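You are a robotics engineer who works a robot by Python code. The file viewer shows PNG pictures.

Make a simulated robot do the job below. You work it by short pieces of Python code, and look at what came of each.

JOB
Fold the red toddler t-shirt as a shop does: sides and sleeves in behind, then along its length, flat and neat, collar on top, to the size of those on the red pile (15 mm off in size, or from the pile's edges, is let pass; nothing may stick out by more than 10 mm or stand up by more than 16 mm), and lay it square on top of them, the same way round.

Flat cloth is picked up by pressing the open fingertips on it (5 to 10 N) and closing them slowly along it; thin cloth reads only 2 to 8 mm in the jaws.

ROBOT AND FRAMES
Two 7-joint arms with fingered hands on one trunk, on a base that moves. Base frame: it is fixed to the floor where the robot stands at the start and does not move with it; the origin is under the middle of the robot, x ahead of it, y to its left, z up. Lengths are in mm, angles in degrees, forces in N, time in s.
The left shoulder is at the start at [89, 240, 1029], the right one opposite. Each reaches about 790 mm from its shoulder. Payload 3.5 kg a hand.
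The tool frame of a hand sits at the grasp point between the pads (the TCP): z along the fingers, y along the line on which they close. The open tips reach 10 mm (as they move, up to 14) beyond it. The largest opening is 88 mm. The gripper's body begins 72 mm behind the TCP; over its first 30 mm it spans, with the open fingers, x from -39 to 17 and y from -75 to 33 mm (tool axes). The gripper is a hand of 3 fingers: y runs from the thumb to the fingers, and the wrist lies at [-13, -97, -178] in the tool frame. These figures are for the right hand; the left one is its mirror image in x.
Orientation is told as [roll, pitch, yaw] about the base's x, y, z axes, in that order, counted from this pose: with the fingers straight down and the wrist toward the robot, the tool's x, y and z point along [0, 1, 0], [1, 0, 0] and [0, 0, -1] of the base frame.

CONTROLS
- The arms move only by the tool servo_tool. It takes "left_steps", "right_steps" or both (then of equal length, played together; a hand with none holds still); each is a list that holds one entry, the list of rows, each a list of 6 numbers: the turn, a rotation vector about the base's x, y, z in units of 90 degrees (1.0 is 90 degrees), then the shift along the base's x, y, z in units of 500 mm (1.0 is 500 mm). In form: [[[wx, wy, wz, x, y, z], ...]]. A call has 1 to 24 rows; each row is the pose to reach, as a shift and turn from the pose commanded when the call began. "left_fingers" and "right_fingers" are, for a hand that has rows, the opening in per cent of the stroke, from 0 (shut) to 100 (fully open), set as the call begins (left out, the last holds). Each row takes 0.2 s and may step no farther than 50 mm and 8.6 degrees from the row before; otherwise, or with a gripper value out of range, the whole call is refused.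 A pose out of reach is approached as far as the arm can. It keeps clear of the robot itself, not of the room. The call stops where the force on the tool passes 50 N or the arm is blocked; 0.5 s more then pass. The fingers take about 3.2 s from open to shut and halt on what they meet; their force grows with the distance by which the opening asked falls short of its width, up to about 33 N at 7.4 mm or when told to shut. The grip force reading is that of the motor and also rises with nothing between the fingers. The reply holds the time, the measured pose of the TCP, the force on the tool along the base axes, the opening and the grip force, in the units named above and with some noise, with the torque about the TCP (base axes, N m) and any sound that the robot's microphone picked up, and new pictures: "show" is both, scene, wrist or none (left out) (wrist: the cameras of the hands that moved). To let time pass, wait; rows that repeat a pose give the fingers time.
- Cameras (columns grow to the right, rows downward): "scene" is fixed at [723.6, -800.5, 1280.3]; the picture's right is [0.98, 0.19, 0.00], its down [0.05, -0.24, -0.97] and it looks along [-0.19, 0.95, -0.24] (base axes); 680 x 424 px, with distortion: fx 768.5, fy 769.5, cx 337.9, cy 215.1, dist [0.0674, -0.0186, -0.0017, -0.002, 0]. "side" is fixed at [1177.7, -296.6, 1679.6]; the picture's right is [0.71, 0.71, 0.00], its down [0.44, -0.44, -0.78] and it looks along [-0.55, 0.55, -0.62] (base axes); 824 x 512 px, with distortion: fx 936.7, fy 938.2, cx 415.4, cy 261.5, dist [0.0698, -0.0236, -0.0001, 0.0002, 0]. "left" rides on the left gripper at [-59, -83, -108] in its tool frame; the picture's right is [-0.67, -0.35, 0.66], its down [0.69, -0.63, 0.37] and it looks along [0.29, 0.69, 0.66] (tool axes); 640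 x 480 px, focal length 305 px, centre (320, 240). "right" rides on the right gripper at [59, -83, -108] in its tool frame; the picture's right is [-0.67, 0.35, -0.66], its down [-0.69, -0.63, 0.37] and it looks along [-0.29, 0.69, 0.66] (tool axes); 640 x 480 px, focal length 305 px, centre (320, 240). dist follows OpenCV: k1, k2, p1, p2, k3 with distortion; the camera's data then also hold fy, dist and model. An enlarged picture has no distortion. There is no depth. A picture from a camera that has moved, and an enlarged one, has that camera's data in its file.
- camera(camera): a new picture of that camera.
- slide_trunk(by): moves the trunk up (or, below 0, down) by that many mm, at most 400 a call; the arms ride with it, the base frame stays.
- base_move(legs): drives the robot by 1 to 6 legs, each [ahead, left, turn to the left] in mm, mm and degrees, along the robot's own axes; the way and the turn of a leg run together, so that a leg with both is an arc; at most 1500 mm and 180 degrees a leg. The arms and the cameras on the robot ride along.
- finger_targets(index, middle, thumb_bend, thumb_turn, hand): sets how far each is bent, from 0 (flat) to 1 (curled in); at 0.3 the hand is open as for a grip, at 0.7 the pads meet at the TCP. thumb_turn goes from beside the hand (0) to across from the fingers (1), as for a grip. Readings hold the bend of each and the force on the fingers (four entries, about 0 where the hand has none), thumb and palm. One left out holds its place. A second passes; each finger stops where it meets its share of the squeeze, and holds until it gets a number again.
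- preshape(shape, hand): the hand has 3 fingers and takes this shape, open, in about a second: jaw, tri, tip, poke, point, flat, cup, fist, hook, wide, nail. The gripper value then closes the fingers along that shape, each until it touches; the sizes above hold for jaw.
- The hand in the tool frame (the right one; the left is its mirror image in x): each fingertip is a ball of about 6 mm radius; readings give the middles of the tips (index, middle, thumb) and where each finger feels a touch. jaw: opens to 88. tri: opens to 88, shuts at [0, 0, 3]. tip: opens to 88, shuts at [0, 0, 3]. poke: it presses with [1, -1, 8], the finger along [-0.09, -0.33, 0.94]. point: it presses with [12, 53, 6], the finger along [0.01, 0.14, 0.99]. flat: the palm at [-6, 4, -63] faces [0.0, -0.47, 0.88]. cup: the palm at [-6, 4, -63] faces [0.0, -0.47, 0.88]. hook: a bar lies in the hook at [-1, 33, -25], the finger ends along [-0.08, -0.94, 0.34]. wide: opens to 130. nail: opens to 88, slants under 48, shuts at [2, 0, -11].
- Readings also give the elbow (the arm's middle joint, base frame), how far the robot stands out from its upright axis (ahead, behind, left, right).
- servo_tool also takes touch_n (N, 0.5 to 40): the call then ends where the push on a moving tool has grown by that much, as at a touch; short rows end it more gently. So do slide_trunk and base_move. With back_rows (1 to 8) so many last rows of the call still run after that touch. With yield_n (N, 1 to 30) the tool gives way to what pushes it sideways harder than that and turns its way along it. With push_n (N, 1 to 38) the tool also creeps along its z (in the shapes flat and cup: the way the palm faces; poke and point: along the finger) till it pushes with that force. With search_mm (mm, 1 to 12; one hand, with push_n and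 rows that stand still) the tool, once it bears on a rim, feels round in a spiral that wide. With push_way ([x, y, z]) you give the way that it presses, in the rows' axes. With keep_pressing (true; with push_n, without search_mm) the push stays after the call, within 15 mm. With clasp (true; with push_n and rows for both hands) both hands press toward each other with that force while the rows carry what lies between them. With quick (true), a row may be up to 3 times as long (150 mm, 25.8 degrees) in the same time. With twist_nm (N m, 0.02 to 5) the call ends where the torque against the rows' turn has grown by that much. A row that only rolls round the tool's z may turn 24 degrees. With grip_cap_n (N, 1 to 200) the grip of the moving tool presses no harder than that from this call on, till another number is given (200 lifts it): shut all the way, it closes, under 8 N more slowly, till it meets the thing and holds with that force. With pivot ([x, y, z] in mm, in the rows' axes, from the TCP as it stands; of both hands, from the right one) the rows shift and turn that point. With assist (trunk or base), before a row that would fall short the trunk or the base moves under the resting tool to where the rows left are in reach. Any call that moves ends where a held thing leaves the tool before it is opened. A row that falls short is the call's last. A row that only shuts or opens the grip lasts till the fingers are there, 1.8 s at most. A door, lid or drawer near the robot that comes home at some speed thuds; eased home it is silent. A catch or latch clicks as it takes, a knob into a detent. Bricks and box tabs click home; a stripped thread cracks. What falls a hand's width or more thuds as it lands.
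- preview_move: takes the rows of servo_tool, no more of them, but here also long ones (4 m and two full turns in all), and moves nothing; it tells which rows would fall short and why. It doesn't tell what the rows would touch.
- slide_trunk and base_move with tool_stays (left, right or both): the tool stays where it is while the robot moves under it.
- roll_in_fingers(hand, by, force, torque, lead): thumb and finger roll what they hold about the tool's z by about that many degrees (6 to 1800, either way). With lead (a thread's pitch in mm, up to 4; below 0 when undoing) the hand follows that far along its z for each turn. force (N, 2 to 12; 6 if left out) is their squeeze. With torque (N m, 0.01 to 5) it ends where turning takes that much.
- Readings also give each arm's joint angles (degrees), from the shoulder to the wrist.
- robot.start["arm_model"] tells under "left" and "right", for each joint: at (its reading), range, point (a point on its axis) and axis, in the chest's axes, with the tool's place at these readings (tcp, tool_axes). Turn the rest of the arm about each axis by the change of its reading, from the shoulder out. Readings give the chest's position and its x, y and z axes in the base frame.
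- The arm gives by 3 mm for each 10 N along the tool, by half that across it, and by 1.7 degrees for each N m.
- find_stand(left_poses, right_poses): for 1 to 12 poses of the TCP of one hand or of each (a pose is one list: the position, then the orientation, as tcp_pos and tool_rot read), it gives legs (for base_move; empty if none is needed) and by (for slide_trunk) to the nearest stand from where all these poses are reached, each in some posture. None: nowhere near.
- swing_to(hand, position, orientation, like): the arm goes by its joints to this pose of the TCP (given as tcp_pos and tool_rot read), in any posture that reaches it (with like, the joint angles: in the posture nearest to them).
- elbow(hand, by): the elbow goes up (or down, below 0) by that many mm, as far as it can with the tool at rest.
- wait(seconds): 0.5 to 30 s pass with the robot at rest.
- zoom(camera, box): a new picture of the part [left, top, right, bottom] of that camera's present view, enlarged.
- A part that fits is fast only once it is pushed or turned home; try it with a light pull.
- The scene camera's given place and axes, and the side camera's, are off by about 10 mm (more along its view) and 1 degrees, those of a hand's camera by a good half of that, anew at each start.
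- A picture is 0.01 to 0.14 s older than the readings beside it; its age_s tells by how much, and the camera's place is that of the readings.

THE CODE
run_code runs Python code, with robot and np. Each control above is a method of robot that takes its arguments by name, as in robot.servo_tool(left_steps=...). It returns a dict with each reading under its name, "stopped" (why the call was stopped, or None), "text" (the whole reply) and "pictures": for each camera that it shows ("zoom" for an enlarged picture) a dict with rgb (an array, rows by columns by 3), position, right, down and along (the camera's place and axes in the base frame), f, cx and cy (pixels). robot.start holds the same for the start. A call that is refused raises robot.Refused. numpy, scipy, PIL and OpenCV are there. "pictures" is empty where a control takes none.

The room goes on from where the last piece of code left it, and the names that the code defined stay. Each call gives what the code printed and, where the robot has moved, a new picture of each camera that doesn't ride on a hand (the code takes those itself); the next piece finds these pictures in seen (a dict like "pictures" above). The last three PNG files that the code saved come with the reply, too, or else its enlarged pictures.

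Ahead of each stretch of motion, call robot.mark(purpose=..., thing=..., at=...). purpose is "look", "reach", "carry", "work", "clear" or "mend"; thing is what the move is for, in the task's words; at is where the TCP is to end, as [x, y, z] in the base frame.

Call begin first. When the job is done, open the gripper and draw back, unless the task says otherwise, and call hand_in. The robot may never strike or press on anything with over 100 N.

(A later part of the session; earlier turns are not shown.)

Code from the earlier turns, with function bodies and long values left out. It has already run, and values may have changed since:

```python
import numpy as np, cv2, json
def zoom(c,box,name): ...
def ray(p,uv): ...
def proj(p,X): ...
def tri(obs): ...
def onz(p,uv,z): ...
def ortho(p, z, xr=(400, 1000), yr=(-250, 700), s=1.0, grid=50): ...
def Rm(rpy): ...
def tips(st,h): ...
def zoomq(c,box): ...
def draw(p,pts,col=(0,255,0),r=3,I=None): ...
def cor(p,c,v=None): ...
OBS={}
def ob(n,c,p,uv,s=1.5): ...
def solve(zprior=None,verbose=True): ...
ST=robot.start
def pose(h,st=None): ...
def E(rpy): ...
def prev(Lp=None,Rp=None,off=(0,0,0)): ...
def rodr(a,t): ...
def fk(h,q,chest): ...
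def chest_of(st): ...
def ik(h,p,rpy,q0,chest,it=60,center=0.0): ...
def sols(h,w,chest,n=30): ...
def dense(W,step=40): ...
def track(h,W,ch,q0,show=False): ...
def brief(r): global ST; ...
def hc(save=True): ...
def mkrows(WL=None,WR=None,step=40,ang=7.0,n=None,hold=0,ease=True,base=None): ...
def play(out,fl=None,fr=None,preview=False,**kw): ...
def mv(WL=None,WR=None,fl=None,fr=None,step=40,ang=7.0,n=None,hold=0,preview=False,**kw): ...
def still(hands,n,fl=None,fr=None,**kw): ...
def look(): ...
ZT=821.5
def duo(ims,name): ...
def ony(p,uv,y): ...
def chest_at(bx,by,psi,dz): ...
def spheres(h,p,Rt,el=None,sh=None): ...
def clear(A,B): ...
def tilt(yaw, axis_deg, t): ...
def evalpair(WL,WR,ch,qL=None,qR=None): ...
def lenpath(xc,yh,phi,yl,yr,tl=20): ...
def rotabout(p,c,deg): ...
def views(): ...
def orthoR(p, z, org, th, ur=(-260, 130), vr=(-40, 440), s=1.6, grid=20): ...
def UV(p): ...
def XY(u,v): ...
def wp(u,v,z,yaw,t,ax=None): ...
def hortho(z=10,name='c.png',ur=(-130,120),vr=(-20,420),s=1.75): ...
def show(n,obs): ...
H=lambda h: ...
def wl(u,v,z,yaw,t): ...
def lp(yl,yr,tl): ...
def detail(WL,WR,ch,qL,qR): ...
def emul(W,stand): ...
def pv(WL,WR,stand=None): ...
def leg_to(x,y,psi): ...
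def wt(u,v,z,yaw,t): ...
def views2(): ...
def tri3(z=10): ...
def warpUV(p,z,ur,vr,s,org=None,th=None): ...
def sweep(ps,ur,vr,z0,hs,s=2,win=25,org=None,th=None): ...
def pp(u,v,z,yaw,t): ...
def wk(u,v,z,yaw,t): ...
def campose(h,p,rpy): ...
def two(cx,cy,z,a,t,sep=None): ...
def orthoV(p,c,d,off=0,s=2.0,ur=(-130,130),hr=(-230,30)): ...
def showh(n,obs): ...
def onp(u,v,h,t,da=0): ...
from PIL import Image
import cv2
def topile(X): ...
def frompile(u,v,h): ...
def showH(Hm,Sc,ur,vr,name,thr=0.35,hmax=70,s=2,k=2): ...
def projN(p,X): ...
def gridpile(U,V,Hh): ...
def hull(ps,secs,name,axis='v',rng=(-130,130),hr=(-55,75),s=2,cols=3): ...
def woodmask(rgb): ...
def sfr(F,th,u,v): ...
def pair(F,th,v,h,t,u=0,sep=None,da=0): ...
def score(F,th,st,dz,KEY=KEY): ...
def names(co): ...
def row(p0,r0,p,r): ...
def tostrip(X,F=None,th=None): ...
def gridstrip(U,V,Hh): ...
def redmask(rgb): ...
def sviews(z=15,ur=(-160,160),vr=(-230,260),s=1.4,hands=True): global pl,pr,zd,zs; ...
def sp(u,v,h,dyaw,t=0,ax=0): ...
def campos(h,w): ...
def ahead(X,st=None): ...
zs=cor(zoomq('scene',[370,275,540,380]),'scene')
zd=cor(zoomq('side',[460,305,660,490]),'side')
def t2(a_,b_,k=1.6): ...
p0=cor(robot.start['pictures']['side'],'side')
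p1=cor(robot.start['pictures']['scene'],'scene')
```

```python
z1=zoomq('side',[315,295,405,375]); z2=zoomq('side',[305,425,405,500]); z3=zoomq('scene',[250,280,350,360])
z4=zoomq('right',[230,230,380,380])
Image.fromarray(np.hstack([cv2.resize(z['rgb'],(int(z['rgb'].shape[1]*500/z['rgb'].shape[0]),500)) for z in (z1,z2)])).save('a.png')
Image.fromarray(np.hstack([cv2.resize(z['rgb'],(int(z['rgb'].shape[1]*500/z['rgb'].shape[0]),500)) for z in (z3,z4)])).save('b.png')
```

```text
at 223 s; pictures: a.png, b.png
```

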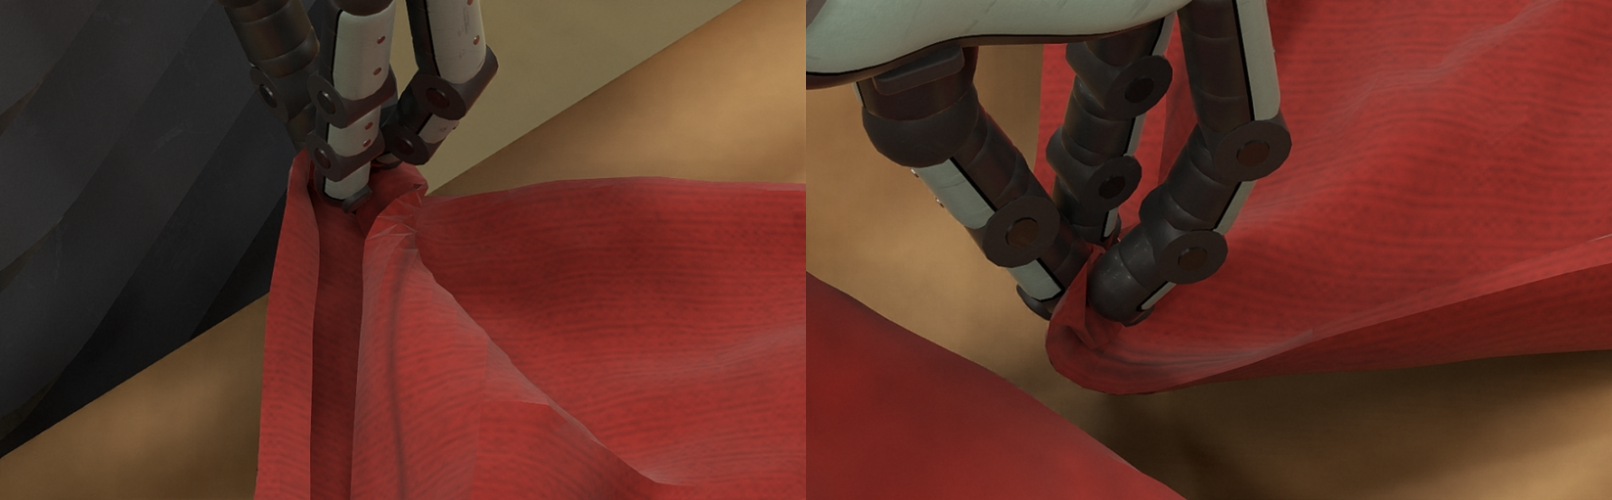

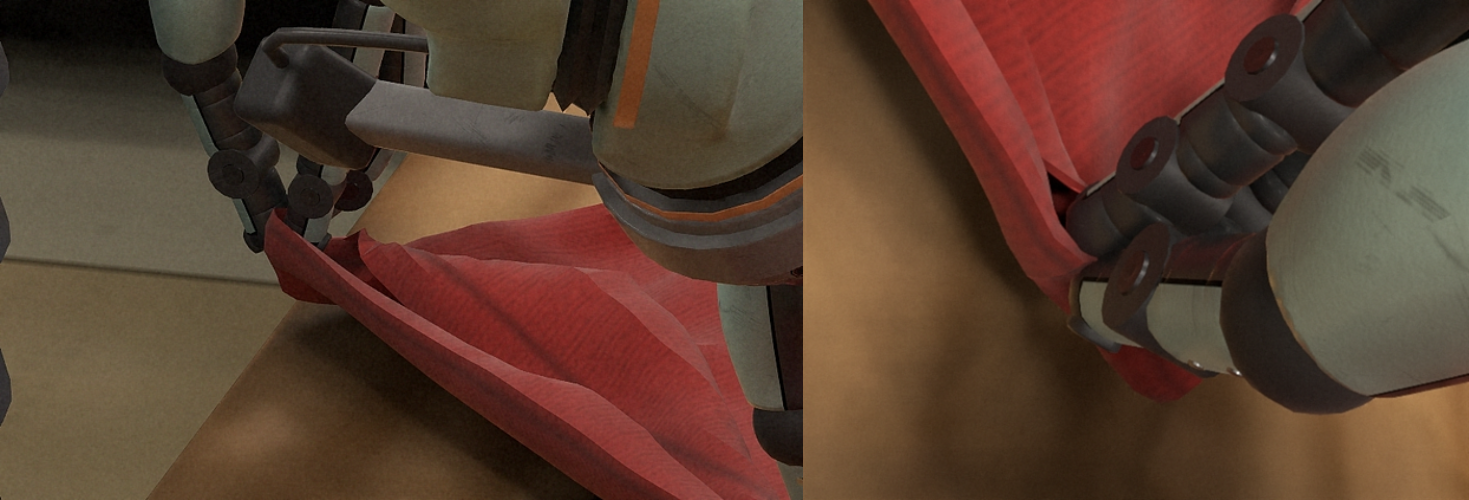

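```python
Image.fromarray(robot.start['pictures']['scene']['rgb']).save('a.png')
st=tuple(ST['robot x, y, heading'])
K={'shoulder press':(sp(-85,120,1,-24),sp(52,122,1,20)),'dragged':(sp(-92,175,1,-24),sp(80,177,1,20)),
   'hem corners':(sp(-142,-148,1,-80),sp(140,-148,1,80)),'hem arc':(sp(-90,-145,55,-80),sp(90,-145,55,80)),'hem in':(sp(-50,-140,8,-80),sp(50,-140,8,80)),
   'hem pinch':(sp(-60,-168,1,-24),sp(60,-168,1,20)),'apex':(sp(-60,20,175,-24),sp(60,20,175,20)),'T1':(sp(-60,198,1,-24),sp(60,198,1,20)),'T1 up':(sp(-60,40,260,-24),sp(60,40,260,20))}
for dz in (181,140,110,80):
    for s_ in (st,(170,270,25),(190,300,30)):
        print(dz,s_,[evalpair([a],[b],chest_at(*s_,dz)) for a,b in K.values()])
print([ahead(campos('left',a)) for a,b in K.values()])
```

```text
181 (190.3, 280.6, 25.0) [(0, 40, 36), (0, 33, 71), (0, 8, 183), (0, 25, 81), (0, 1, 1), (0, 16, 19), (0, 34, 19), (1, 9, 19), (0, 36, 19)]
181 (170, 270, 25) [(0, 38, 36), (15, 18, 71), (0, 9, 183), (0, 24, 81), (0, 3, 1), (0, 19, 19), (0, 38, 19), (36, 9, 19), (0, 41, 19)]
181 (190, 300, 30) [(0, 31, 36), (0, 29, 71), (0, 10, 183), (0, 19, 81), (0, 1, 1), (0, 13, 19), (0, 28, 19), (1, 9, 19), (0, 32, 19)]
140 (190.3, 280.6, 25.0) [(0, 44, 36), (0, 45, 71), (0, 5, 183), (0, 21, 81), (0, 28, 1), (0, 7, 19), (0, 29, 19), (0, 37, 19), (0, 30, 19)]
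140 (170, 270, 25) [(0, 43, 36), (0, 40, 71), (0, 17, 183), (0, 23, 81), (0, 30, 1), (0, 11, 19), (0, 35, 19), (0, 27, 19), (0, 34, 19)]
140 (190, 300, 30) [(0, 35, 36), (0, 35, 71), (0, 11, 183), (0, 19, 81), (0, 24, 1), (0, 5, 19), (0, 23, 19), (0, 27, 19), (0, 30, 19)]
110 (190.3, 280.6, 25.0) [(0, 46, 36), (0, 48, 71), (0, 11, 183), (0, 17, 81), (0, 22, 1), (0, 1, 19), (0, 27, 19), (0, 41, 19), (0, 29, 19)]
110 (170, 270, 25) [(0, 45, 36), (0, 46, 71), (0, 14, 183), (0, 20, 81), (0, 27, 1), (0, 5, 19), (0, 30, 19), (0, 39, 19), (0, 30, 19)]
110 (190, 300, 30) [(0, 37, 36), (0, 38, 71), (0, 12, 183), (0, 17, 81), (0, 18, 1), (10, 0, 19), (0, 21, 19), (0, 31, 19), (0, 29, 19)]
80 (190.3, 280.6, 25.0) [(0, 47, 36), (0, 50, 71), (0, 7, 183), (0, 14, 81), (0, 17, 1), (48, 0, 19), (0, 25, 19), (0, 44, 19), (0, 29, 19)]
80 (170, 270, 25) [(0, 47, 36), (0, 49, 71), (0, 10, 183), (0, 17, 81), (0, 22, 1), (4, 0, 19), (0, 29, 19), (0, 42, 19), (0, 29, 19)]
80 (190, 300, 30) [(0, 38, 36), (0, 41, 71), (0, 10, 183), (0, 13, 81), (0, 13, 1), (73, 0, 19), (0, 20, 19), (0, 34, 19), (0, 29, 19)]
[array([454., -69., 940.]), array([503., -43., 940.]), array([177., -11., 940.]), array([197., -59., 994.]), array([216., -95., 948.]), array([ 192., -191.,  940.]), array([ 368., -126., 1114.]), array([535., -65., 940.]), array([ 387., -119., 1200.])]
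at 223 s; pictures: a.png
```

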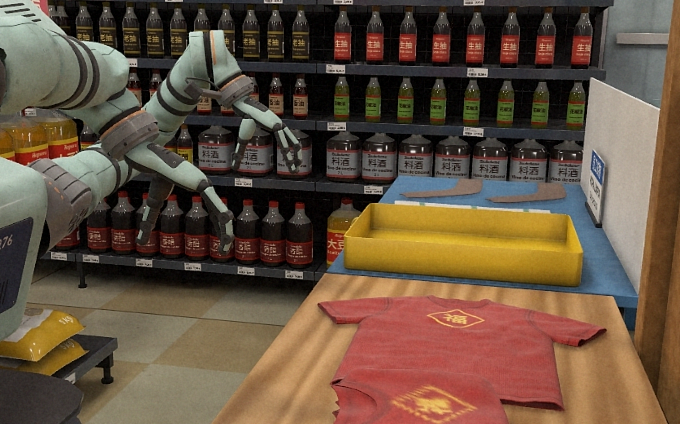

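```python
robot.mark(purpose='clear', thing='hem of the red toddler t-shirt', at=sp(117,-196,55,20)[:3])
r=mv([sp(-119,-189,23,-42,-2)],[sp(119,-196,12,20,-7)],fl=20,fr=22,n=4)
AL=[sp(-116,-190,50,-42,0),sp(-108,-165,85,-38,2),sp(-92,-20,100,-26,5),sp(-85,118,76,-24,6)]; AR=[sp(118,-200,40,20,-5),sp(110,-175,80,20,0),sp(75,-20,100,20,5),sp(52,120,76,20,6)]
print(evalpair(AL,AR,chest_of(ST),ST['left_joint angles'],ST['right_joint angles']))
robot.mark(purpose='mend', thing='shoulders of the red toddler t-shirt (smooth them)', at=AR[-1][:3])
r=mv(AL,AR,step=32,ang=5)
Q=look(); sviews(z=8,vr=(-250,200),ur=(-170,170),s=1.6,hands=True)
```

```text
t 223.9 stopped: None
left [443.7, 300.4, 854.5] [1.4, -1.6, 2.7] F [0.0, -1.0, 0.7] w 18.2 g 0.0 ff [0.0, 0.0, 0.1, 0.0, 0.1, 0.0] q [  60.    8.  -95.  118.   55. -124.  140.]
right [607.5, 127.5, 843.2] [-2.5, -6.5, 64.9] F [2.3, -0.6, 0.7] w 22.4 g 0.0 ff [0.0, 0.1, 0.1, 0.0, 0.0, 0.0] q [ -5.  84. -34. 125.  47. -20.  22.]
  > left joints allow a turn about the tool's z of: [110.0, -20.0]
  > right joints allow a turn about the tool's z of: [120.0, -10.0]
(0, 12, 36)
t 228.1 stopped: None
left [685.4, 494.3, 907.7] [-2.8, 5.6, 21.2] F [0.3, -1.3, 2.2] w 17.9 g 0.0 ff [0.1, 0.0, 0.0, 0.0, 0.0, 0.0] q [ 67.  22. -63.  81.  64. -90.  94.]
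right [784.4, 398.3, 907.0] [2.1, 5.1, 65.2] F [0.8, 0.5, 1.4] w 22.1 g 0.1 ff [0.1, 0.0, 0.0, 0.0, 0.0, 0.1] q [ 60.  40. -52.  73.  88. -68.  17.]
  > left joints allow a turn about the tool's z of: [100.0, -70.0]
  > right joints allow a turn about the tool's z of: [120.0, -50.0]
at 228 s; pictures: scene, side, tips.png, hands.png, o.png
```

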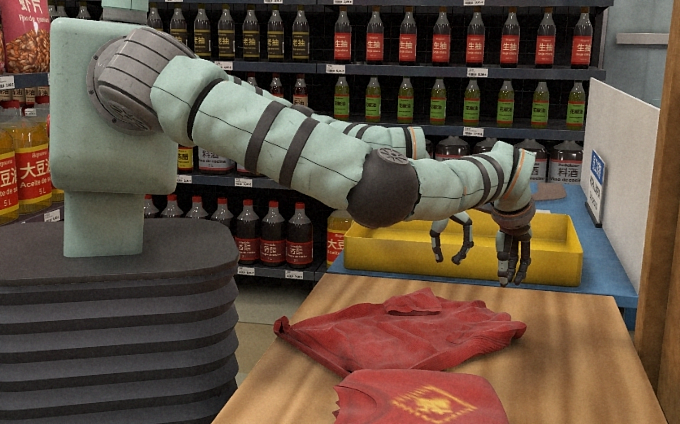

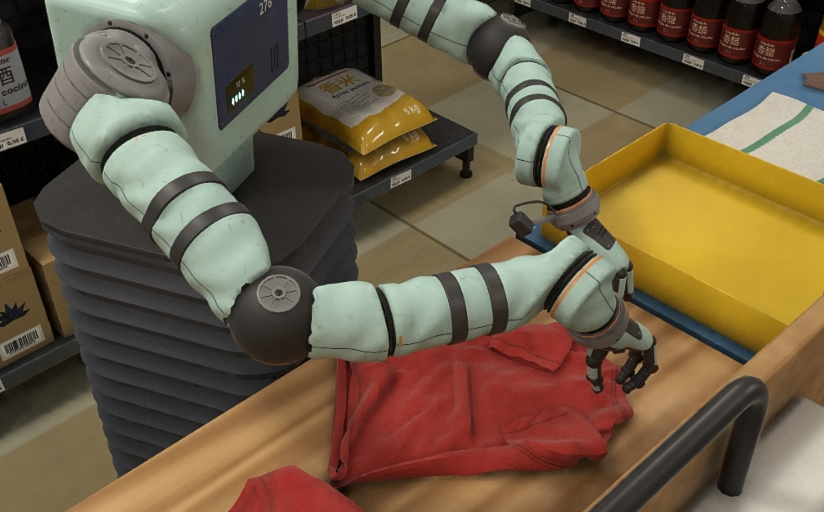

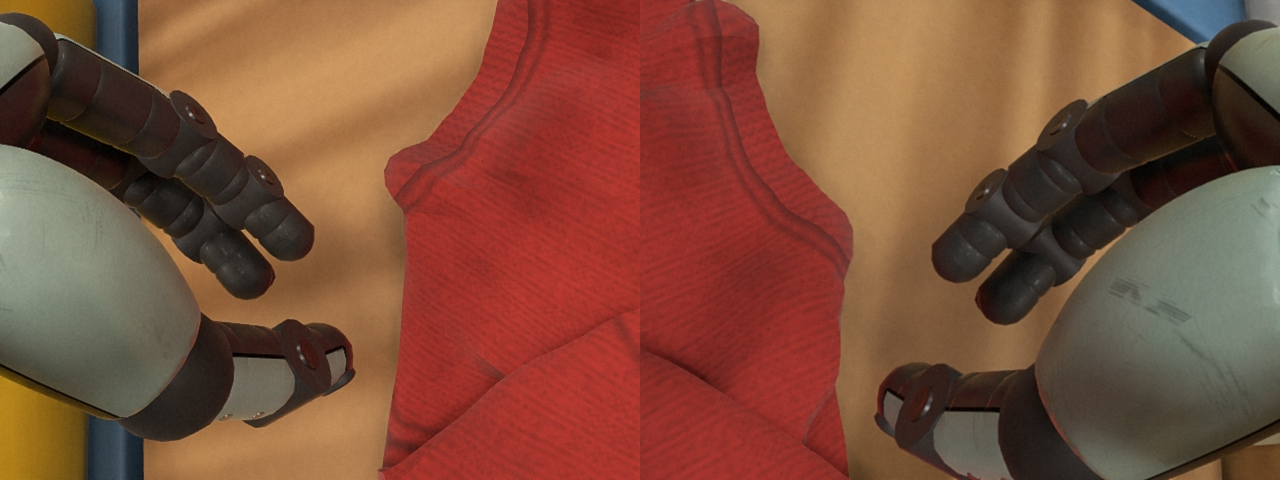

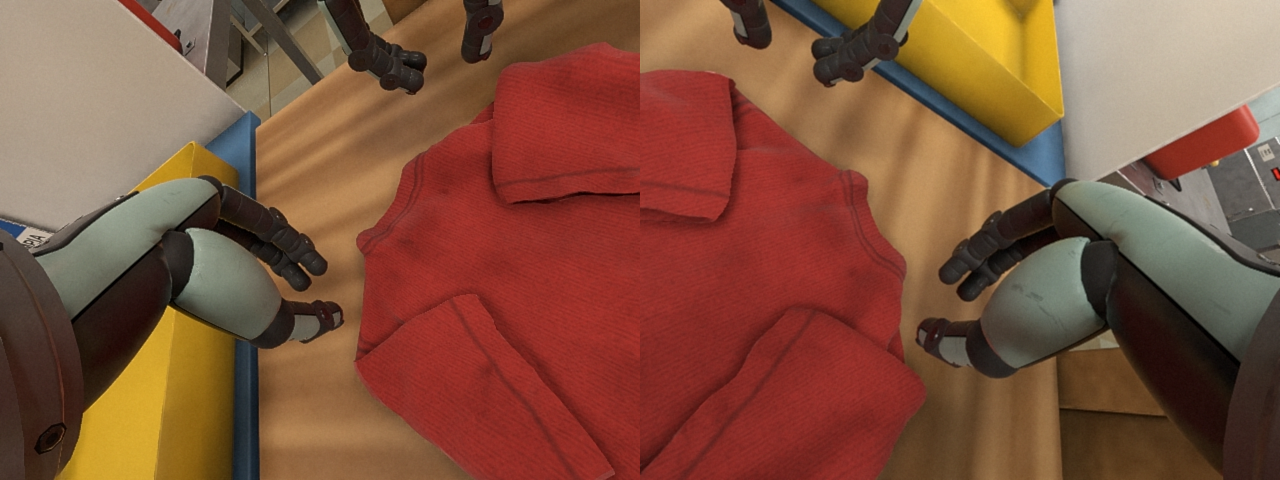

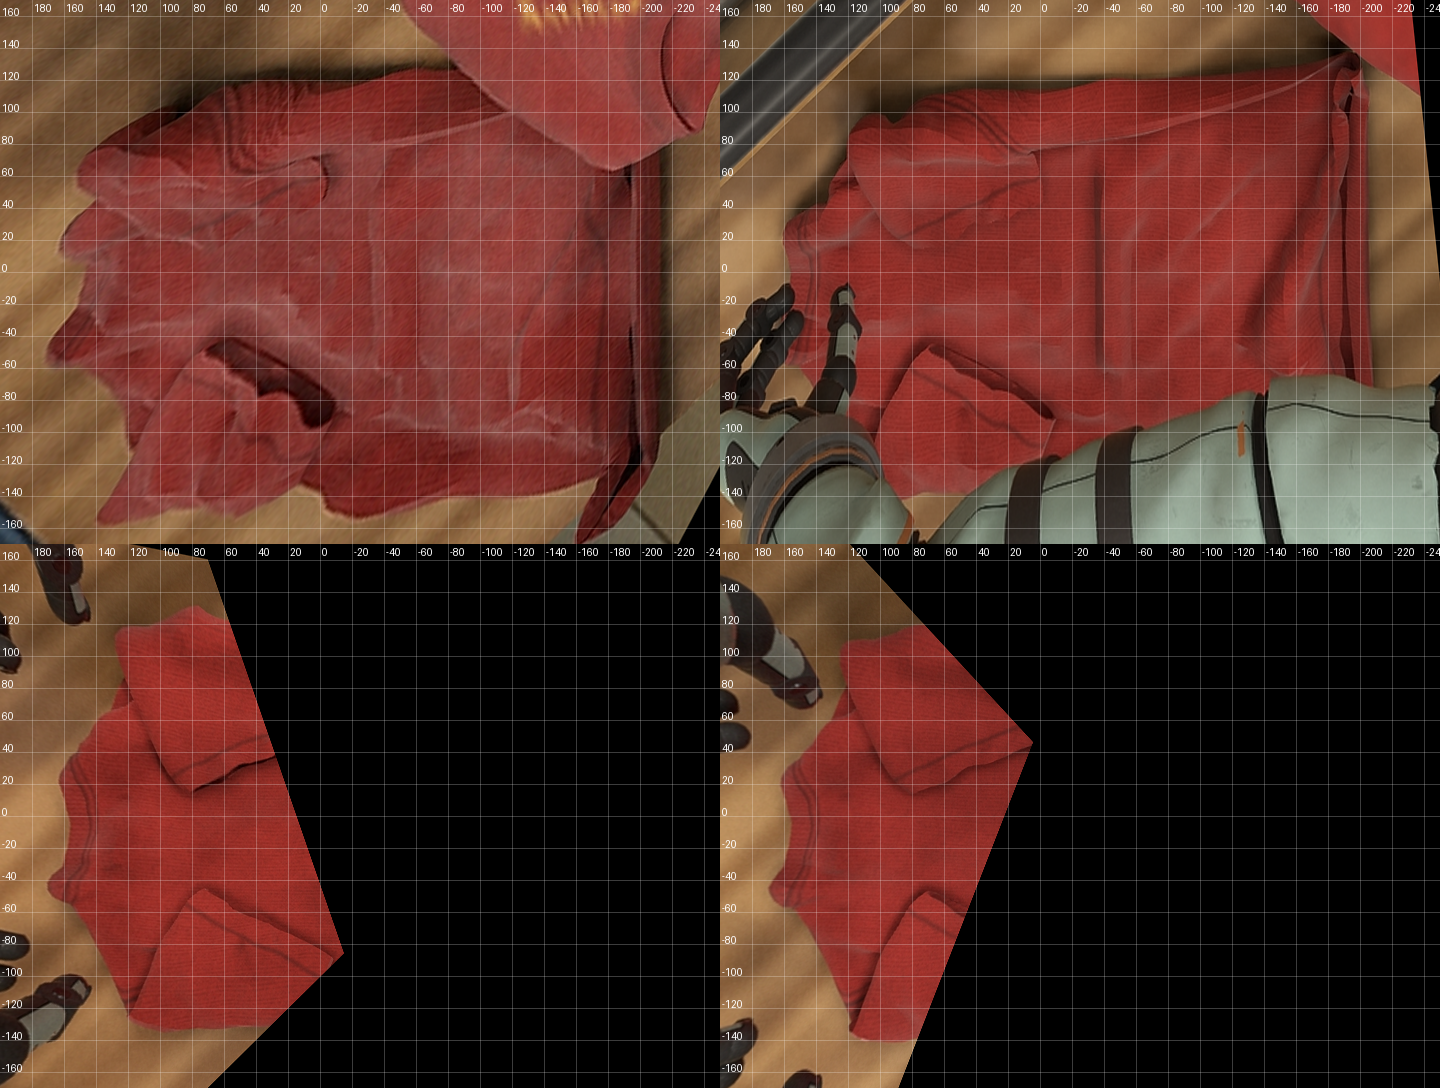

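```python
r=robot.slide_trunk(by=-41); brief(r)
r=mv([sp(-80,123,2,-24,0)],[sp(50,124,2,20,0)],fl=14,fr=14,step=12,ang=3)
SL=[sp(-84,132,2,-24),sp(-87,150,2,-24),sp(-87,180,2,-24)]; SR=[sp(64,133,2,20),sp(78,151,2,20),sp(80,181,2,20)]
print(evalpair(SL,SR,chest_of(ST),ST['left_joint angles'],ST['right_joint angles']))
Q=look()
```

```text
t 229.2 stopped: None
left [685.4, 493.4, 867.4] [-2.8, 5.7, 21.1] F [1.3, -1.1, -1.1] w 17.9 g 0.1 ff [0.0, 0.0, 0.1, 0.0, 0.1, 0.0] q [  56.   14.  -44.   84.   54. -103.   86.]
right [783.4, 397.6, 867.5] [2.1, 5.2, 65.2] F [-0.5, 1.5, 0.2] w 22.1 g 0.0 ff [0.1, 0.0, 0.1, 0.0, 0.0, 0.0] q [ 58.  41. -47.  78.  85. -72.  20.]
t 230.5 stopped: None
left [692.2, 493.5, 832.7] [0.1, 0.2, 20.9] F [0.3, -0.3, 1.3] w 11.5 g 0.1 ff [0.1, 0.0, 0.0, 0.0, 0.0, 0.0] q [ 55.  13. -50.  81.  43. -95.  86.]
right [785.7, 402.9, 832.3] [-0.2, 0.2, 65.1] F [1.6, -0.7, 1.4] w 9.9 g 4.3 ff [0.1, 0.1, 0.1, 0.0, 0.1, 0.1] q [ 54.  39. -47.  77.  76. -62.  16.]
  > left joints allow a turn about the tool's z of: [110.0, -70.0]
  > right joints allow a turn about the tool's z of: [130.0, -60.0]
(0, 37, 47)
at 231 s; pictures: scene, side, tips.png, hands.png
```

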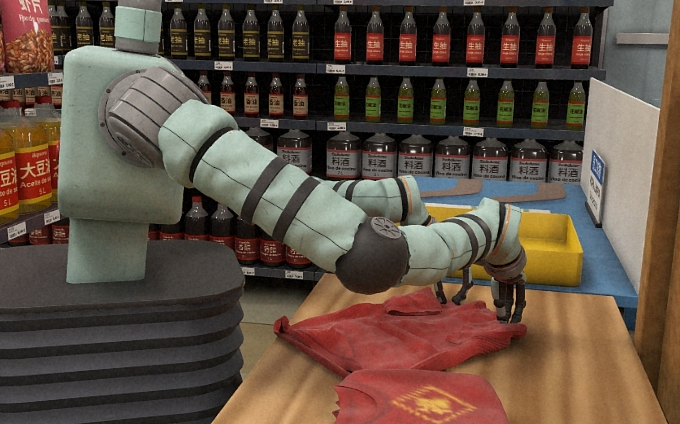

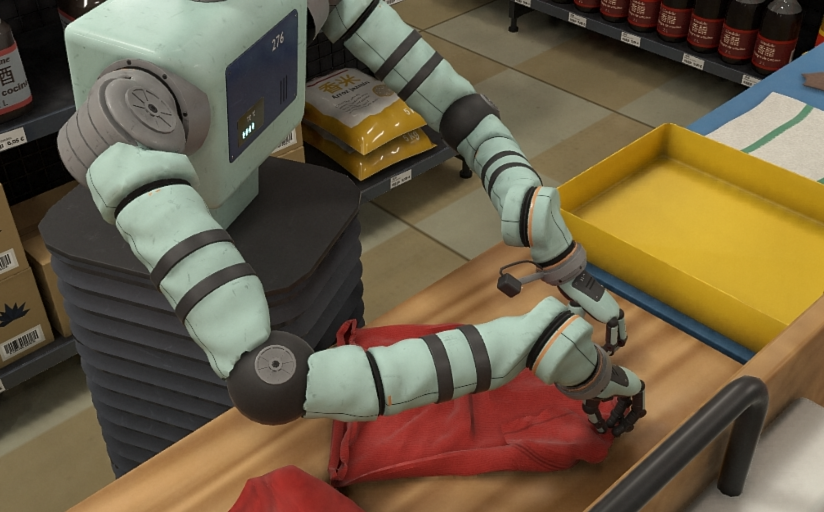

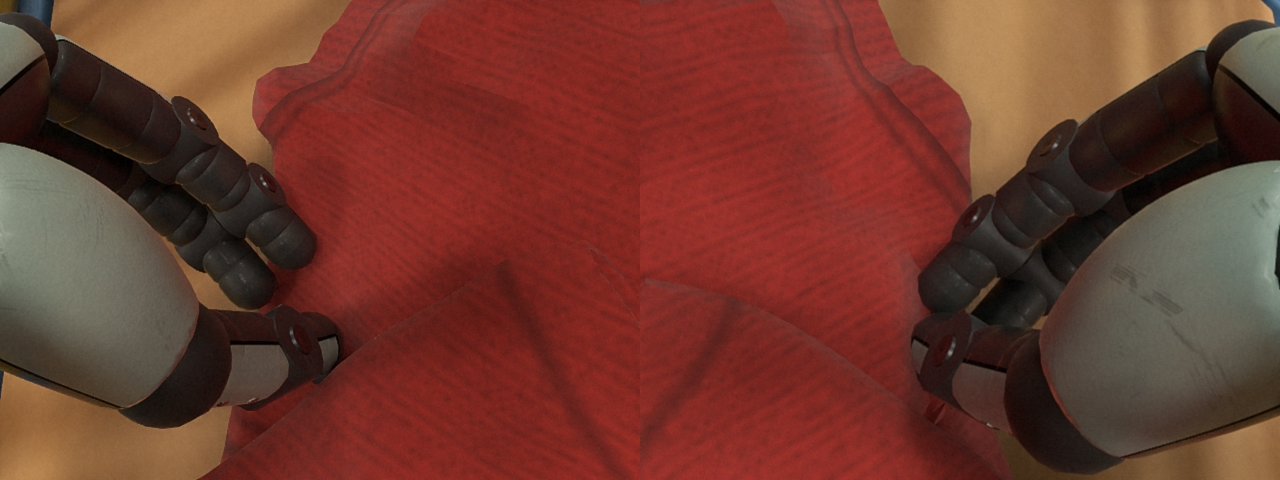

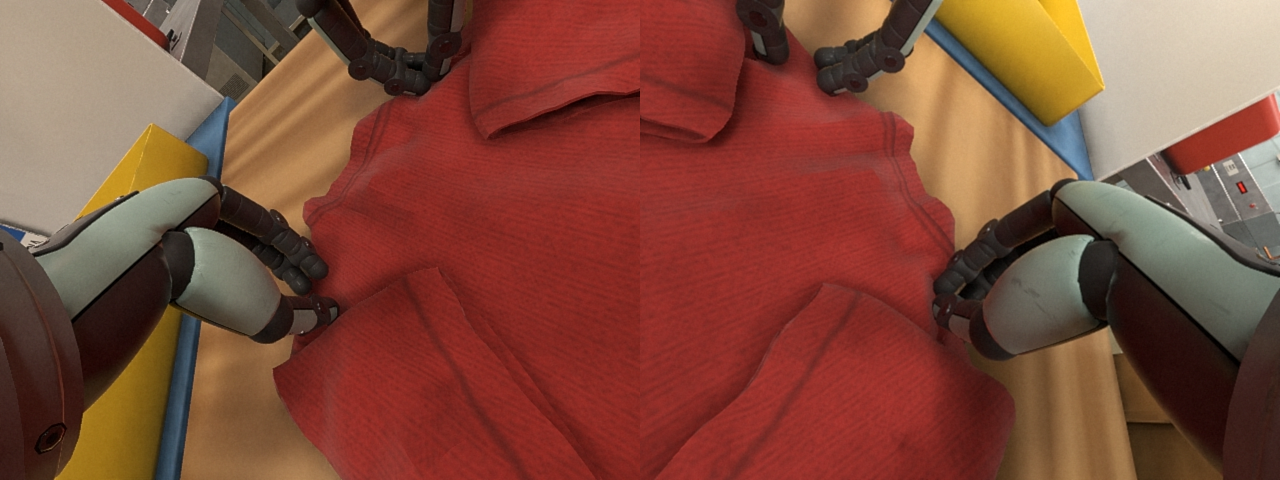

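```python
r=mv(SL,SR,step=9,ang=3,push_n=4)
print(r['text'][:300])
Q=look(); sviews(z=8,vr=(-200,250),ur=(-170,170),s=1.6,hands=True)
```

```text
t 233.4 stopped: None
left [727.6, 538.7, 832.4] [-0.1, -0.3, 20.9] F [-0.7, -3.3, 5.1] w 9.9 g 0.0 ff [0.0, 0.1, 0.0, 0.0, 0.0, 0.0] q [ 59.  14. -48.  70.  43. -84.  77.]
right [846.4, 421.5, 831.6] [0.3, -0.2, 65.0] F [-0.5, -0.8, 3.5] w 6.7 g 1.0 ff [0.0, 0.0, 0.0, 0.0, 0.0, 0.1] q [ 62.  30. -44.  52.  85. -59.  -4.]
  > left joints allow a turn about the tool's z of: [80.0, -60.0]
  > right joints allow a turn about the tool's z of: [100.0, -20.0]
t: 233.4
left_tcp_pos: [727.6, 538.7, 832.4]
left_tool_rot: [-0.1, -0.3, 20.9]
left_contact_force: [-0.7, -3.3, 5.1]
left_ft_torque: [0.12, 0.04, 0.21]
left_width: 9.9
left_gripper_force: 0.0
left_shape: jaw
left_bend: [0.64, 0.64, 0.66, 1.0]
left_finger forces: [0.0, 0.1, 0.0, 0.0, 0.0, 0.0]
left_f
at 234 s; pictures: scene, side, tips.png, hands.png, o.png
```

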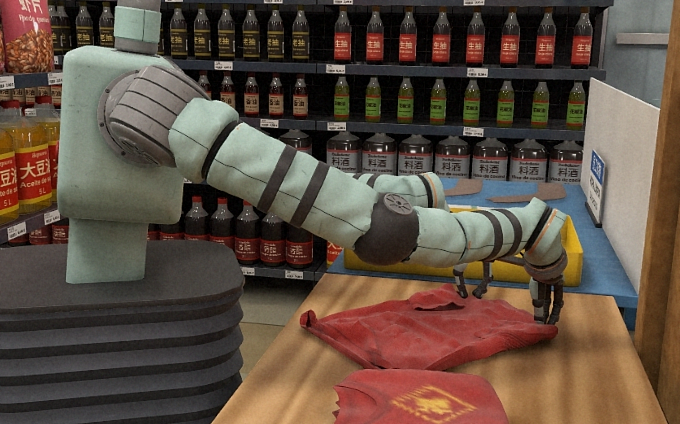

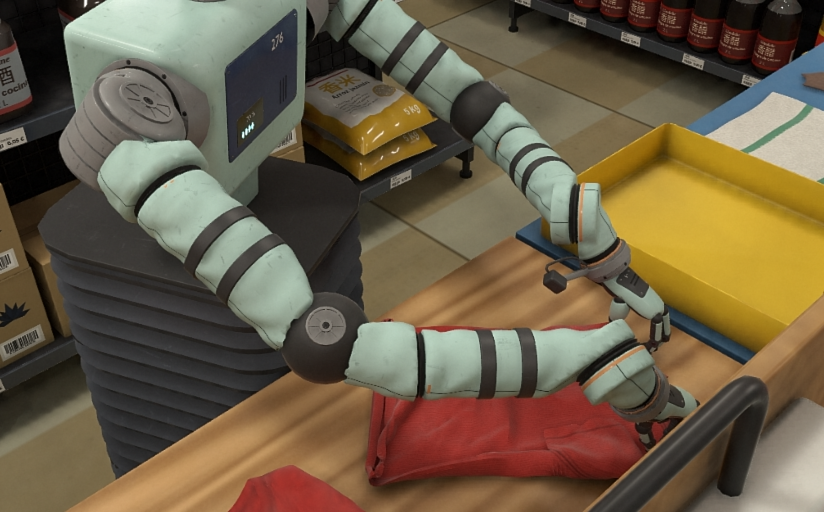

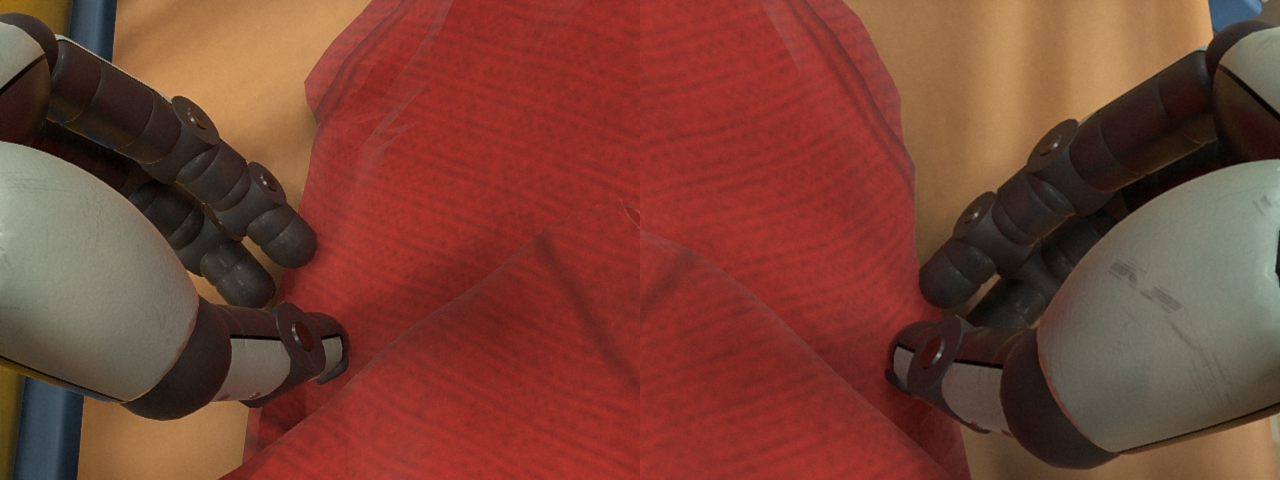

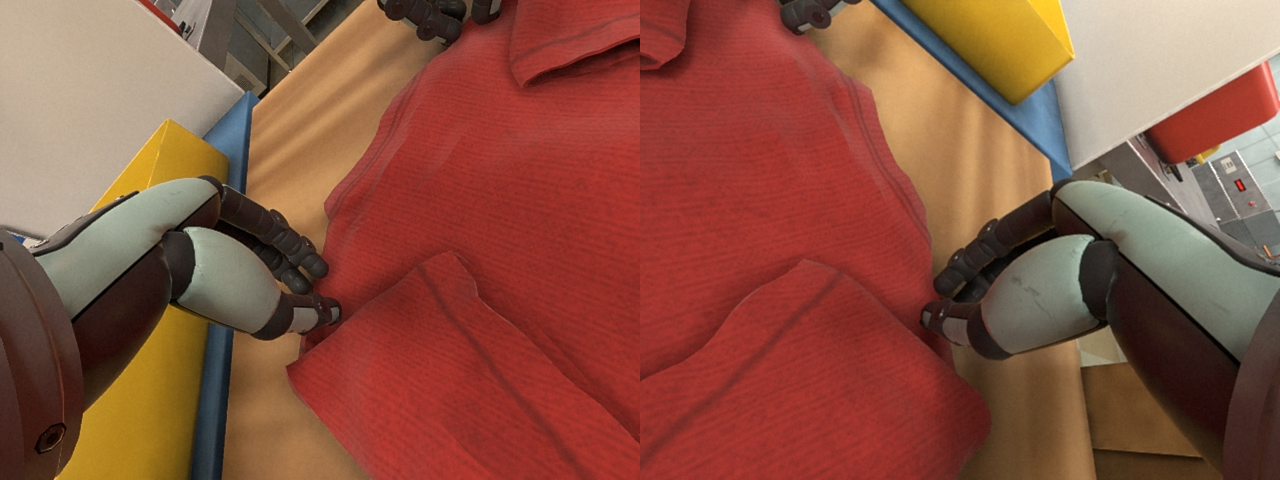

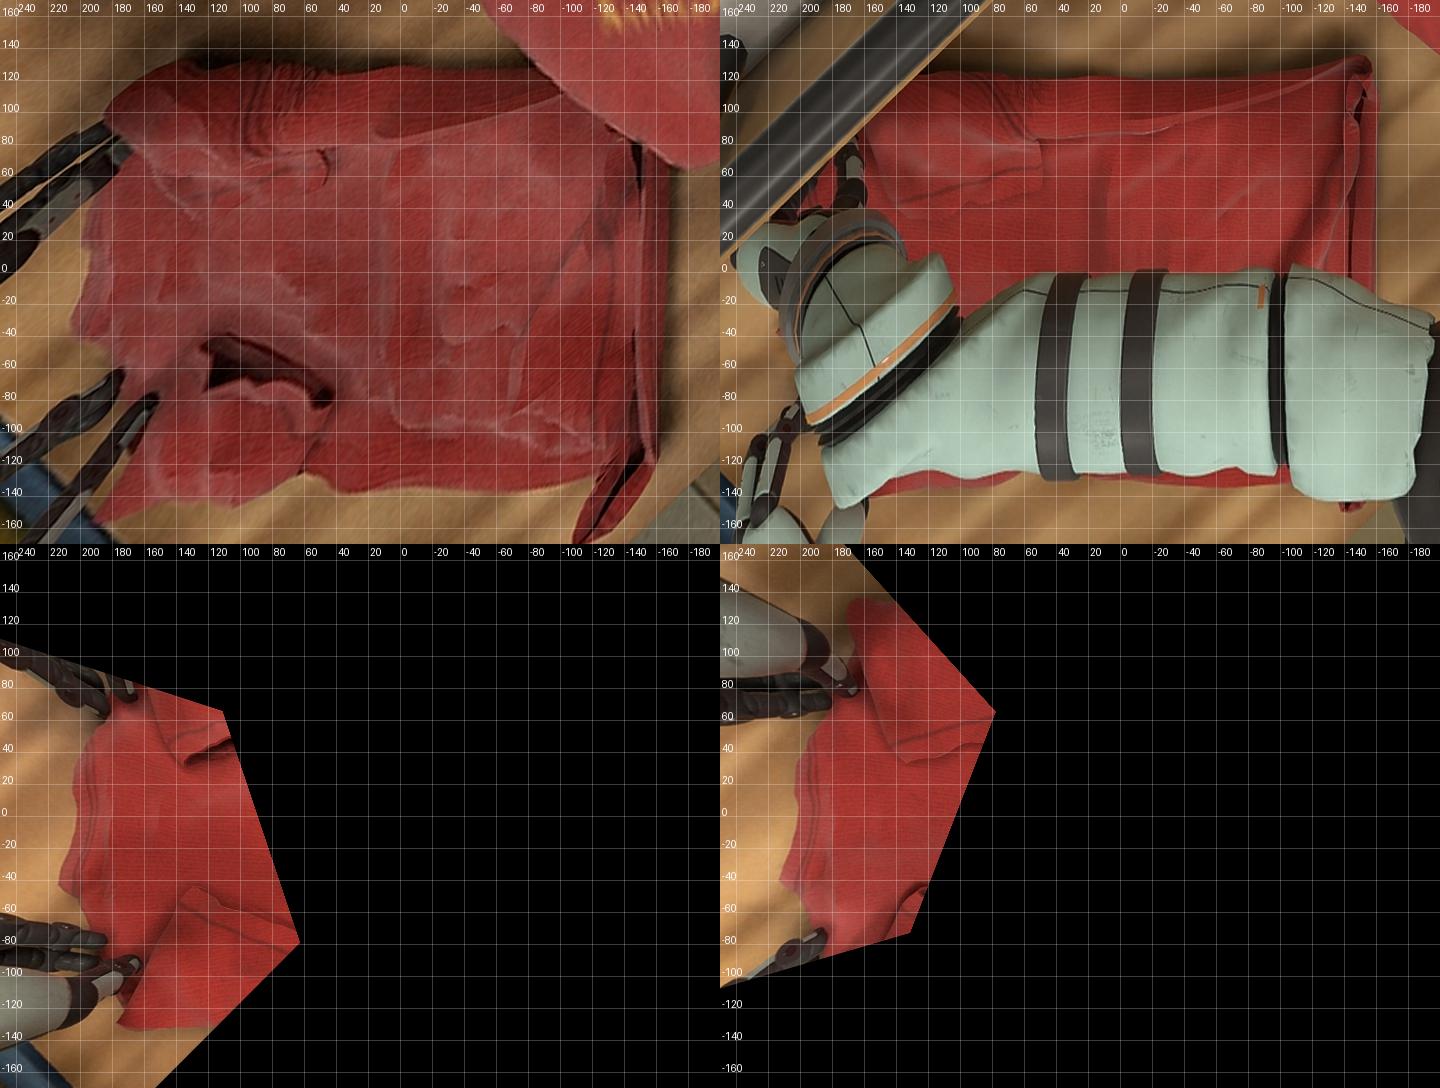

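```python
AL=[sp(-88,179,30,-24,2),sp(-100,140,75,-32,4),sp(-122,0,90,-58,4,-90),sp(-130,-115,72,-78,6,-90)]
AR=[sp(81,180,30,20,2),sp(94,140,75,28,4),sp(120,0,90,55,4,90),sp(130,-115,72,76,6,90)]
print(np.round(AL[-1]),np.round(AR[-1]))
detail(AL,AR,chest_of(ST),ST['left_joint angles'],ST['right_joint angles']); pv(AL,AR)
robot.mark(purpose='reach', thing='hem corners of the red toddler t-shirt', at=AR[-1][:3])
r=mv(AL,AR,fl=42,fr=42,step=30,ang=6)
Q=look(); sviews(z=8,vr=(-200,250),ur=(-170,170),s=1.6,hands=True)
```

```text
[489. 361. 904.   1.   6. -33.] [673. 177. 904.  -1.   6. 121.]
[726. 539. 862.] [ 61.  15. -45.  71.  49. -89.  76.] 0 38 [ 326.  244. -120.] | [ 65.  31. -44.  52.  87. -65.   0.] 0 50 | 68
[690. 520. 906.] [  59.   19.  -42.   86.   59. -100.   76.] 0 42 [ 323.  268. -123.] | [ 63.  40. -41.  65.  97. -77.   0.] 0 63 | 122
[576. 436. 922.] [  52.   22.  -47.  115.   70. -112.   73.] 0 29 [ 303.  293. -152.] | [ 46.  60. -33.  94. 116. -85. -20.] 0 48 | 145
[489. 361. 904.] [  48.   18.  -56.  126.   73. -115.   69.] 0 18 [ 286.  277. -179.] | [ 31.  72. -27. 108. 129. -90. -38.] 0 35 | 152
['every row is in reach']
t 237.0 stopped: None
left [489.1, 361.3, 901.8] [1.3, 6.1, -32.6] F [-0.3, -0.4, 1.0] w 37.1 g 0.1 ff [0.0, 0.0, 0.0, 0.0, 0.0, 0.0] q [  50.   20.  -58.  126.   73. -114.   71.]
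right [673.1, 176.4, 902.2] [-1.7, 5.7, 121.0] F [1.1, 0.2, 1.1] w 34.9 g 0.1 ff [0.1, 0.0, 0.1, 0.0, 0.0, 0.0] q [ 30.  73. -27. 109. 128. -90. -39.]
  > left joints allow a turn about the tool's z of: [150.0, -40.0]
  > right joints allow a turn about the tool's z of: [130.0, -210.0]
at 237 s; pictures: scene, side, tips.png, hands.png, o.png
```

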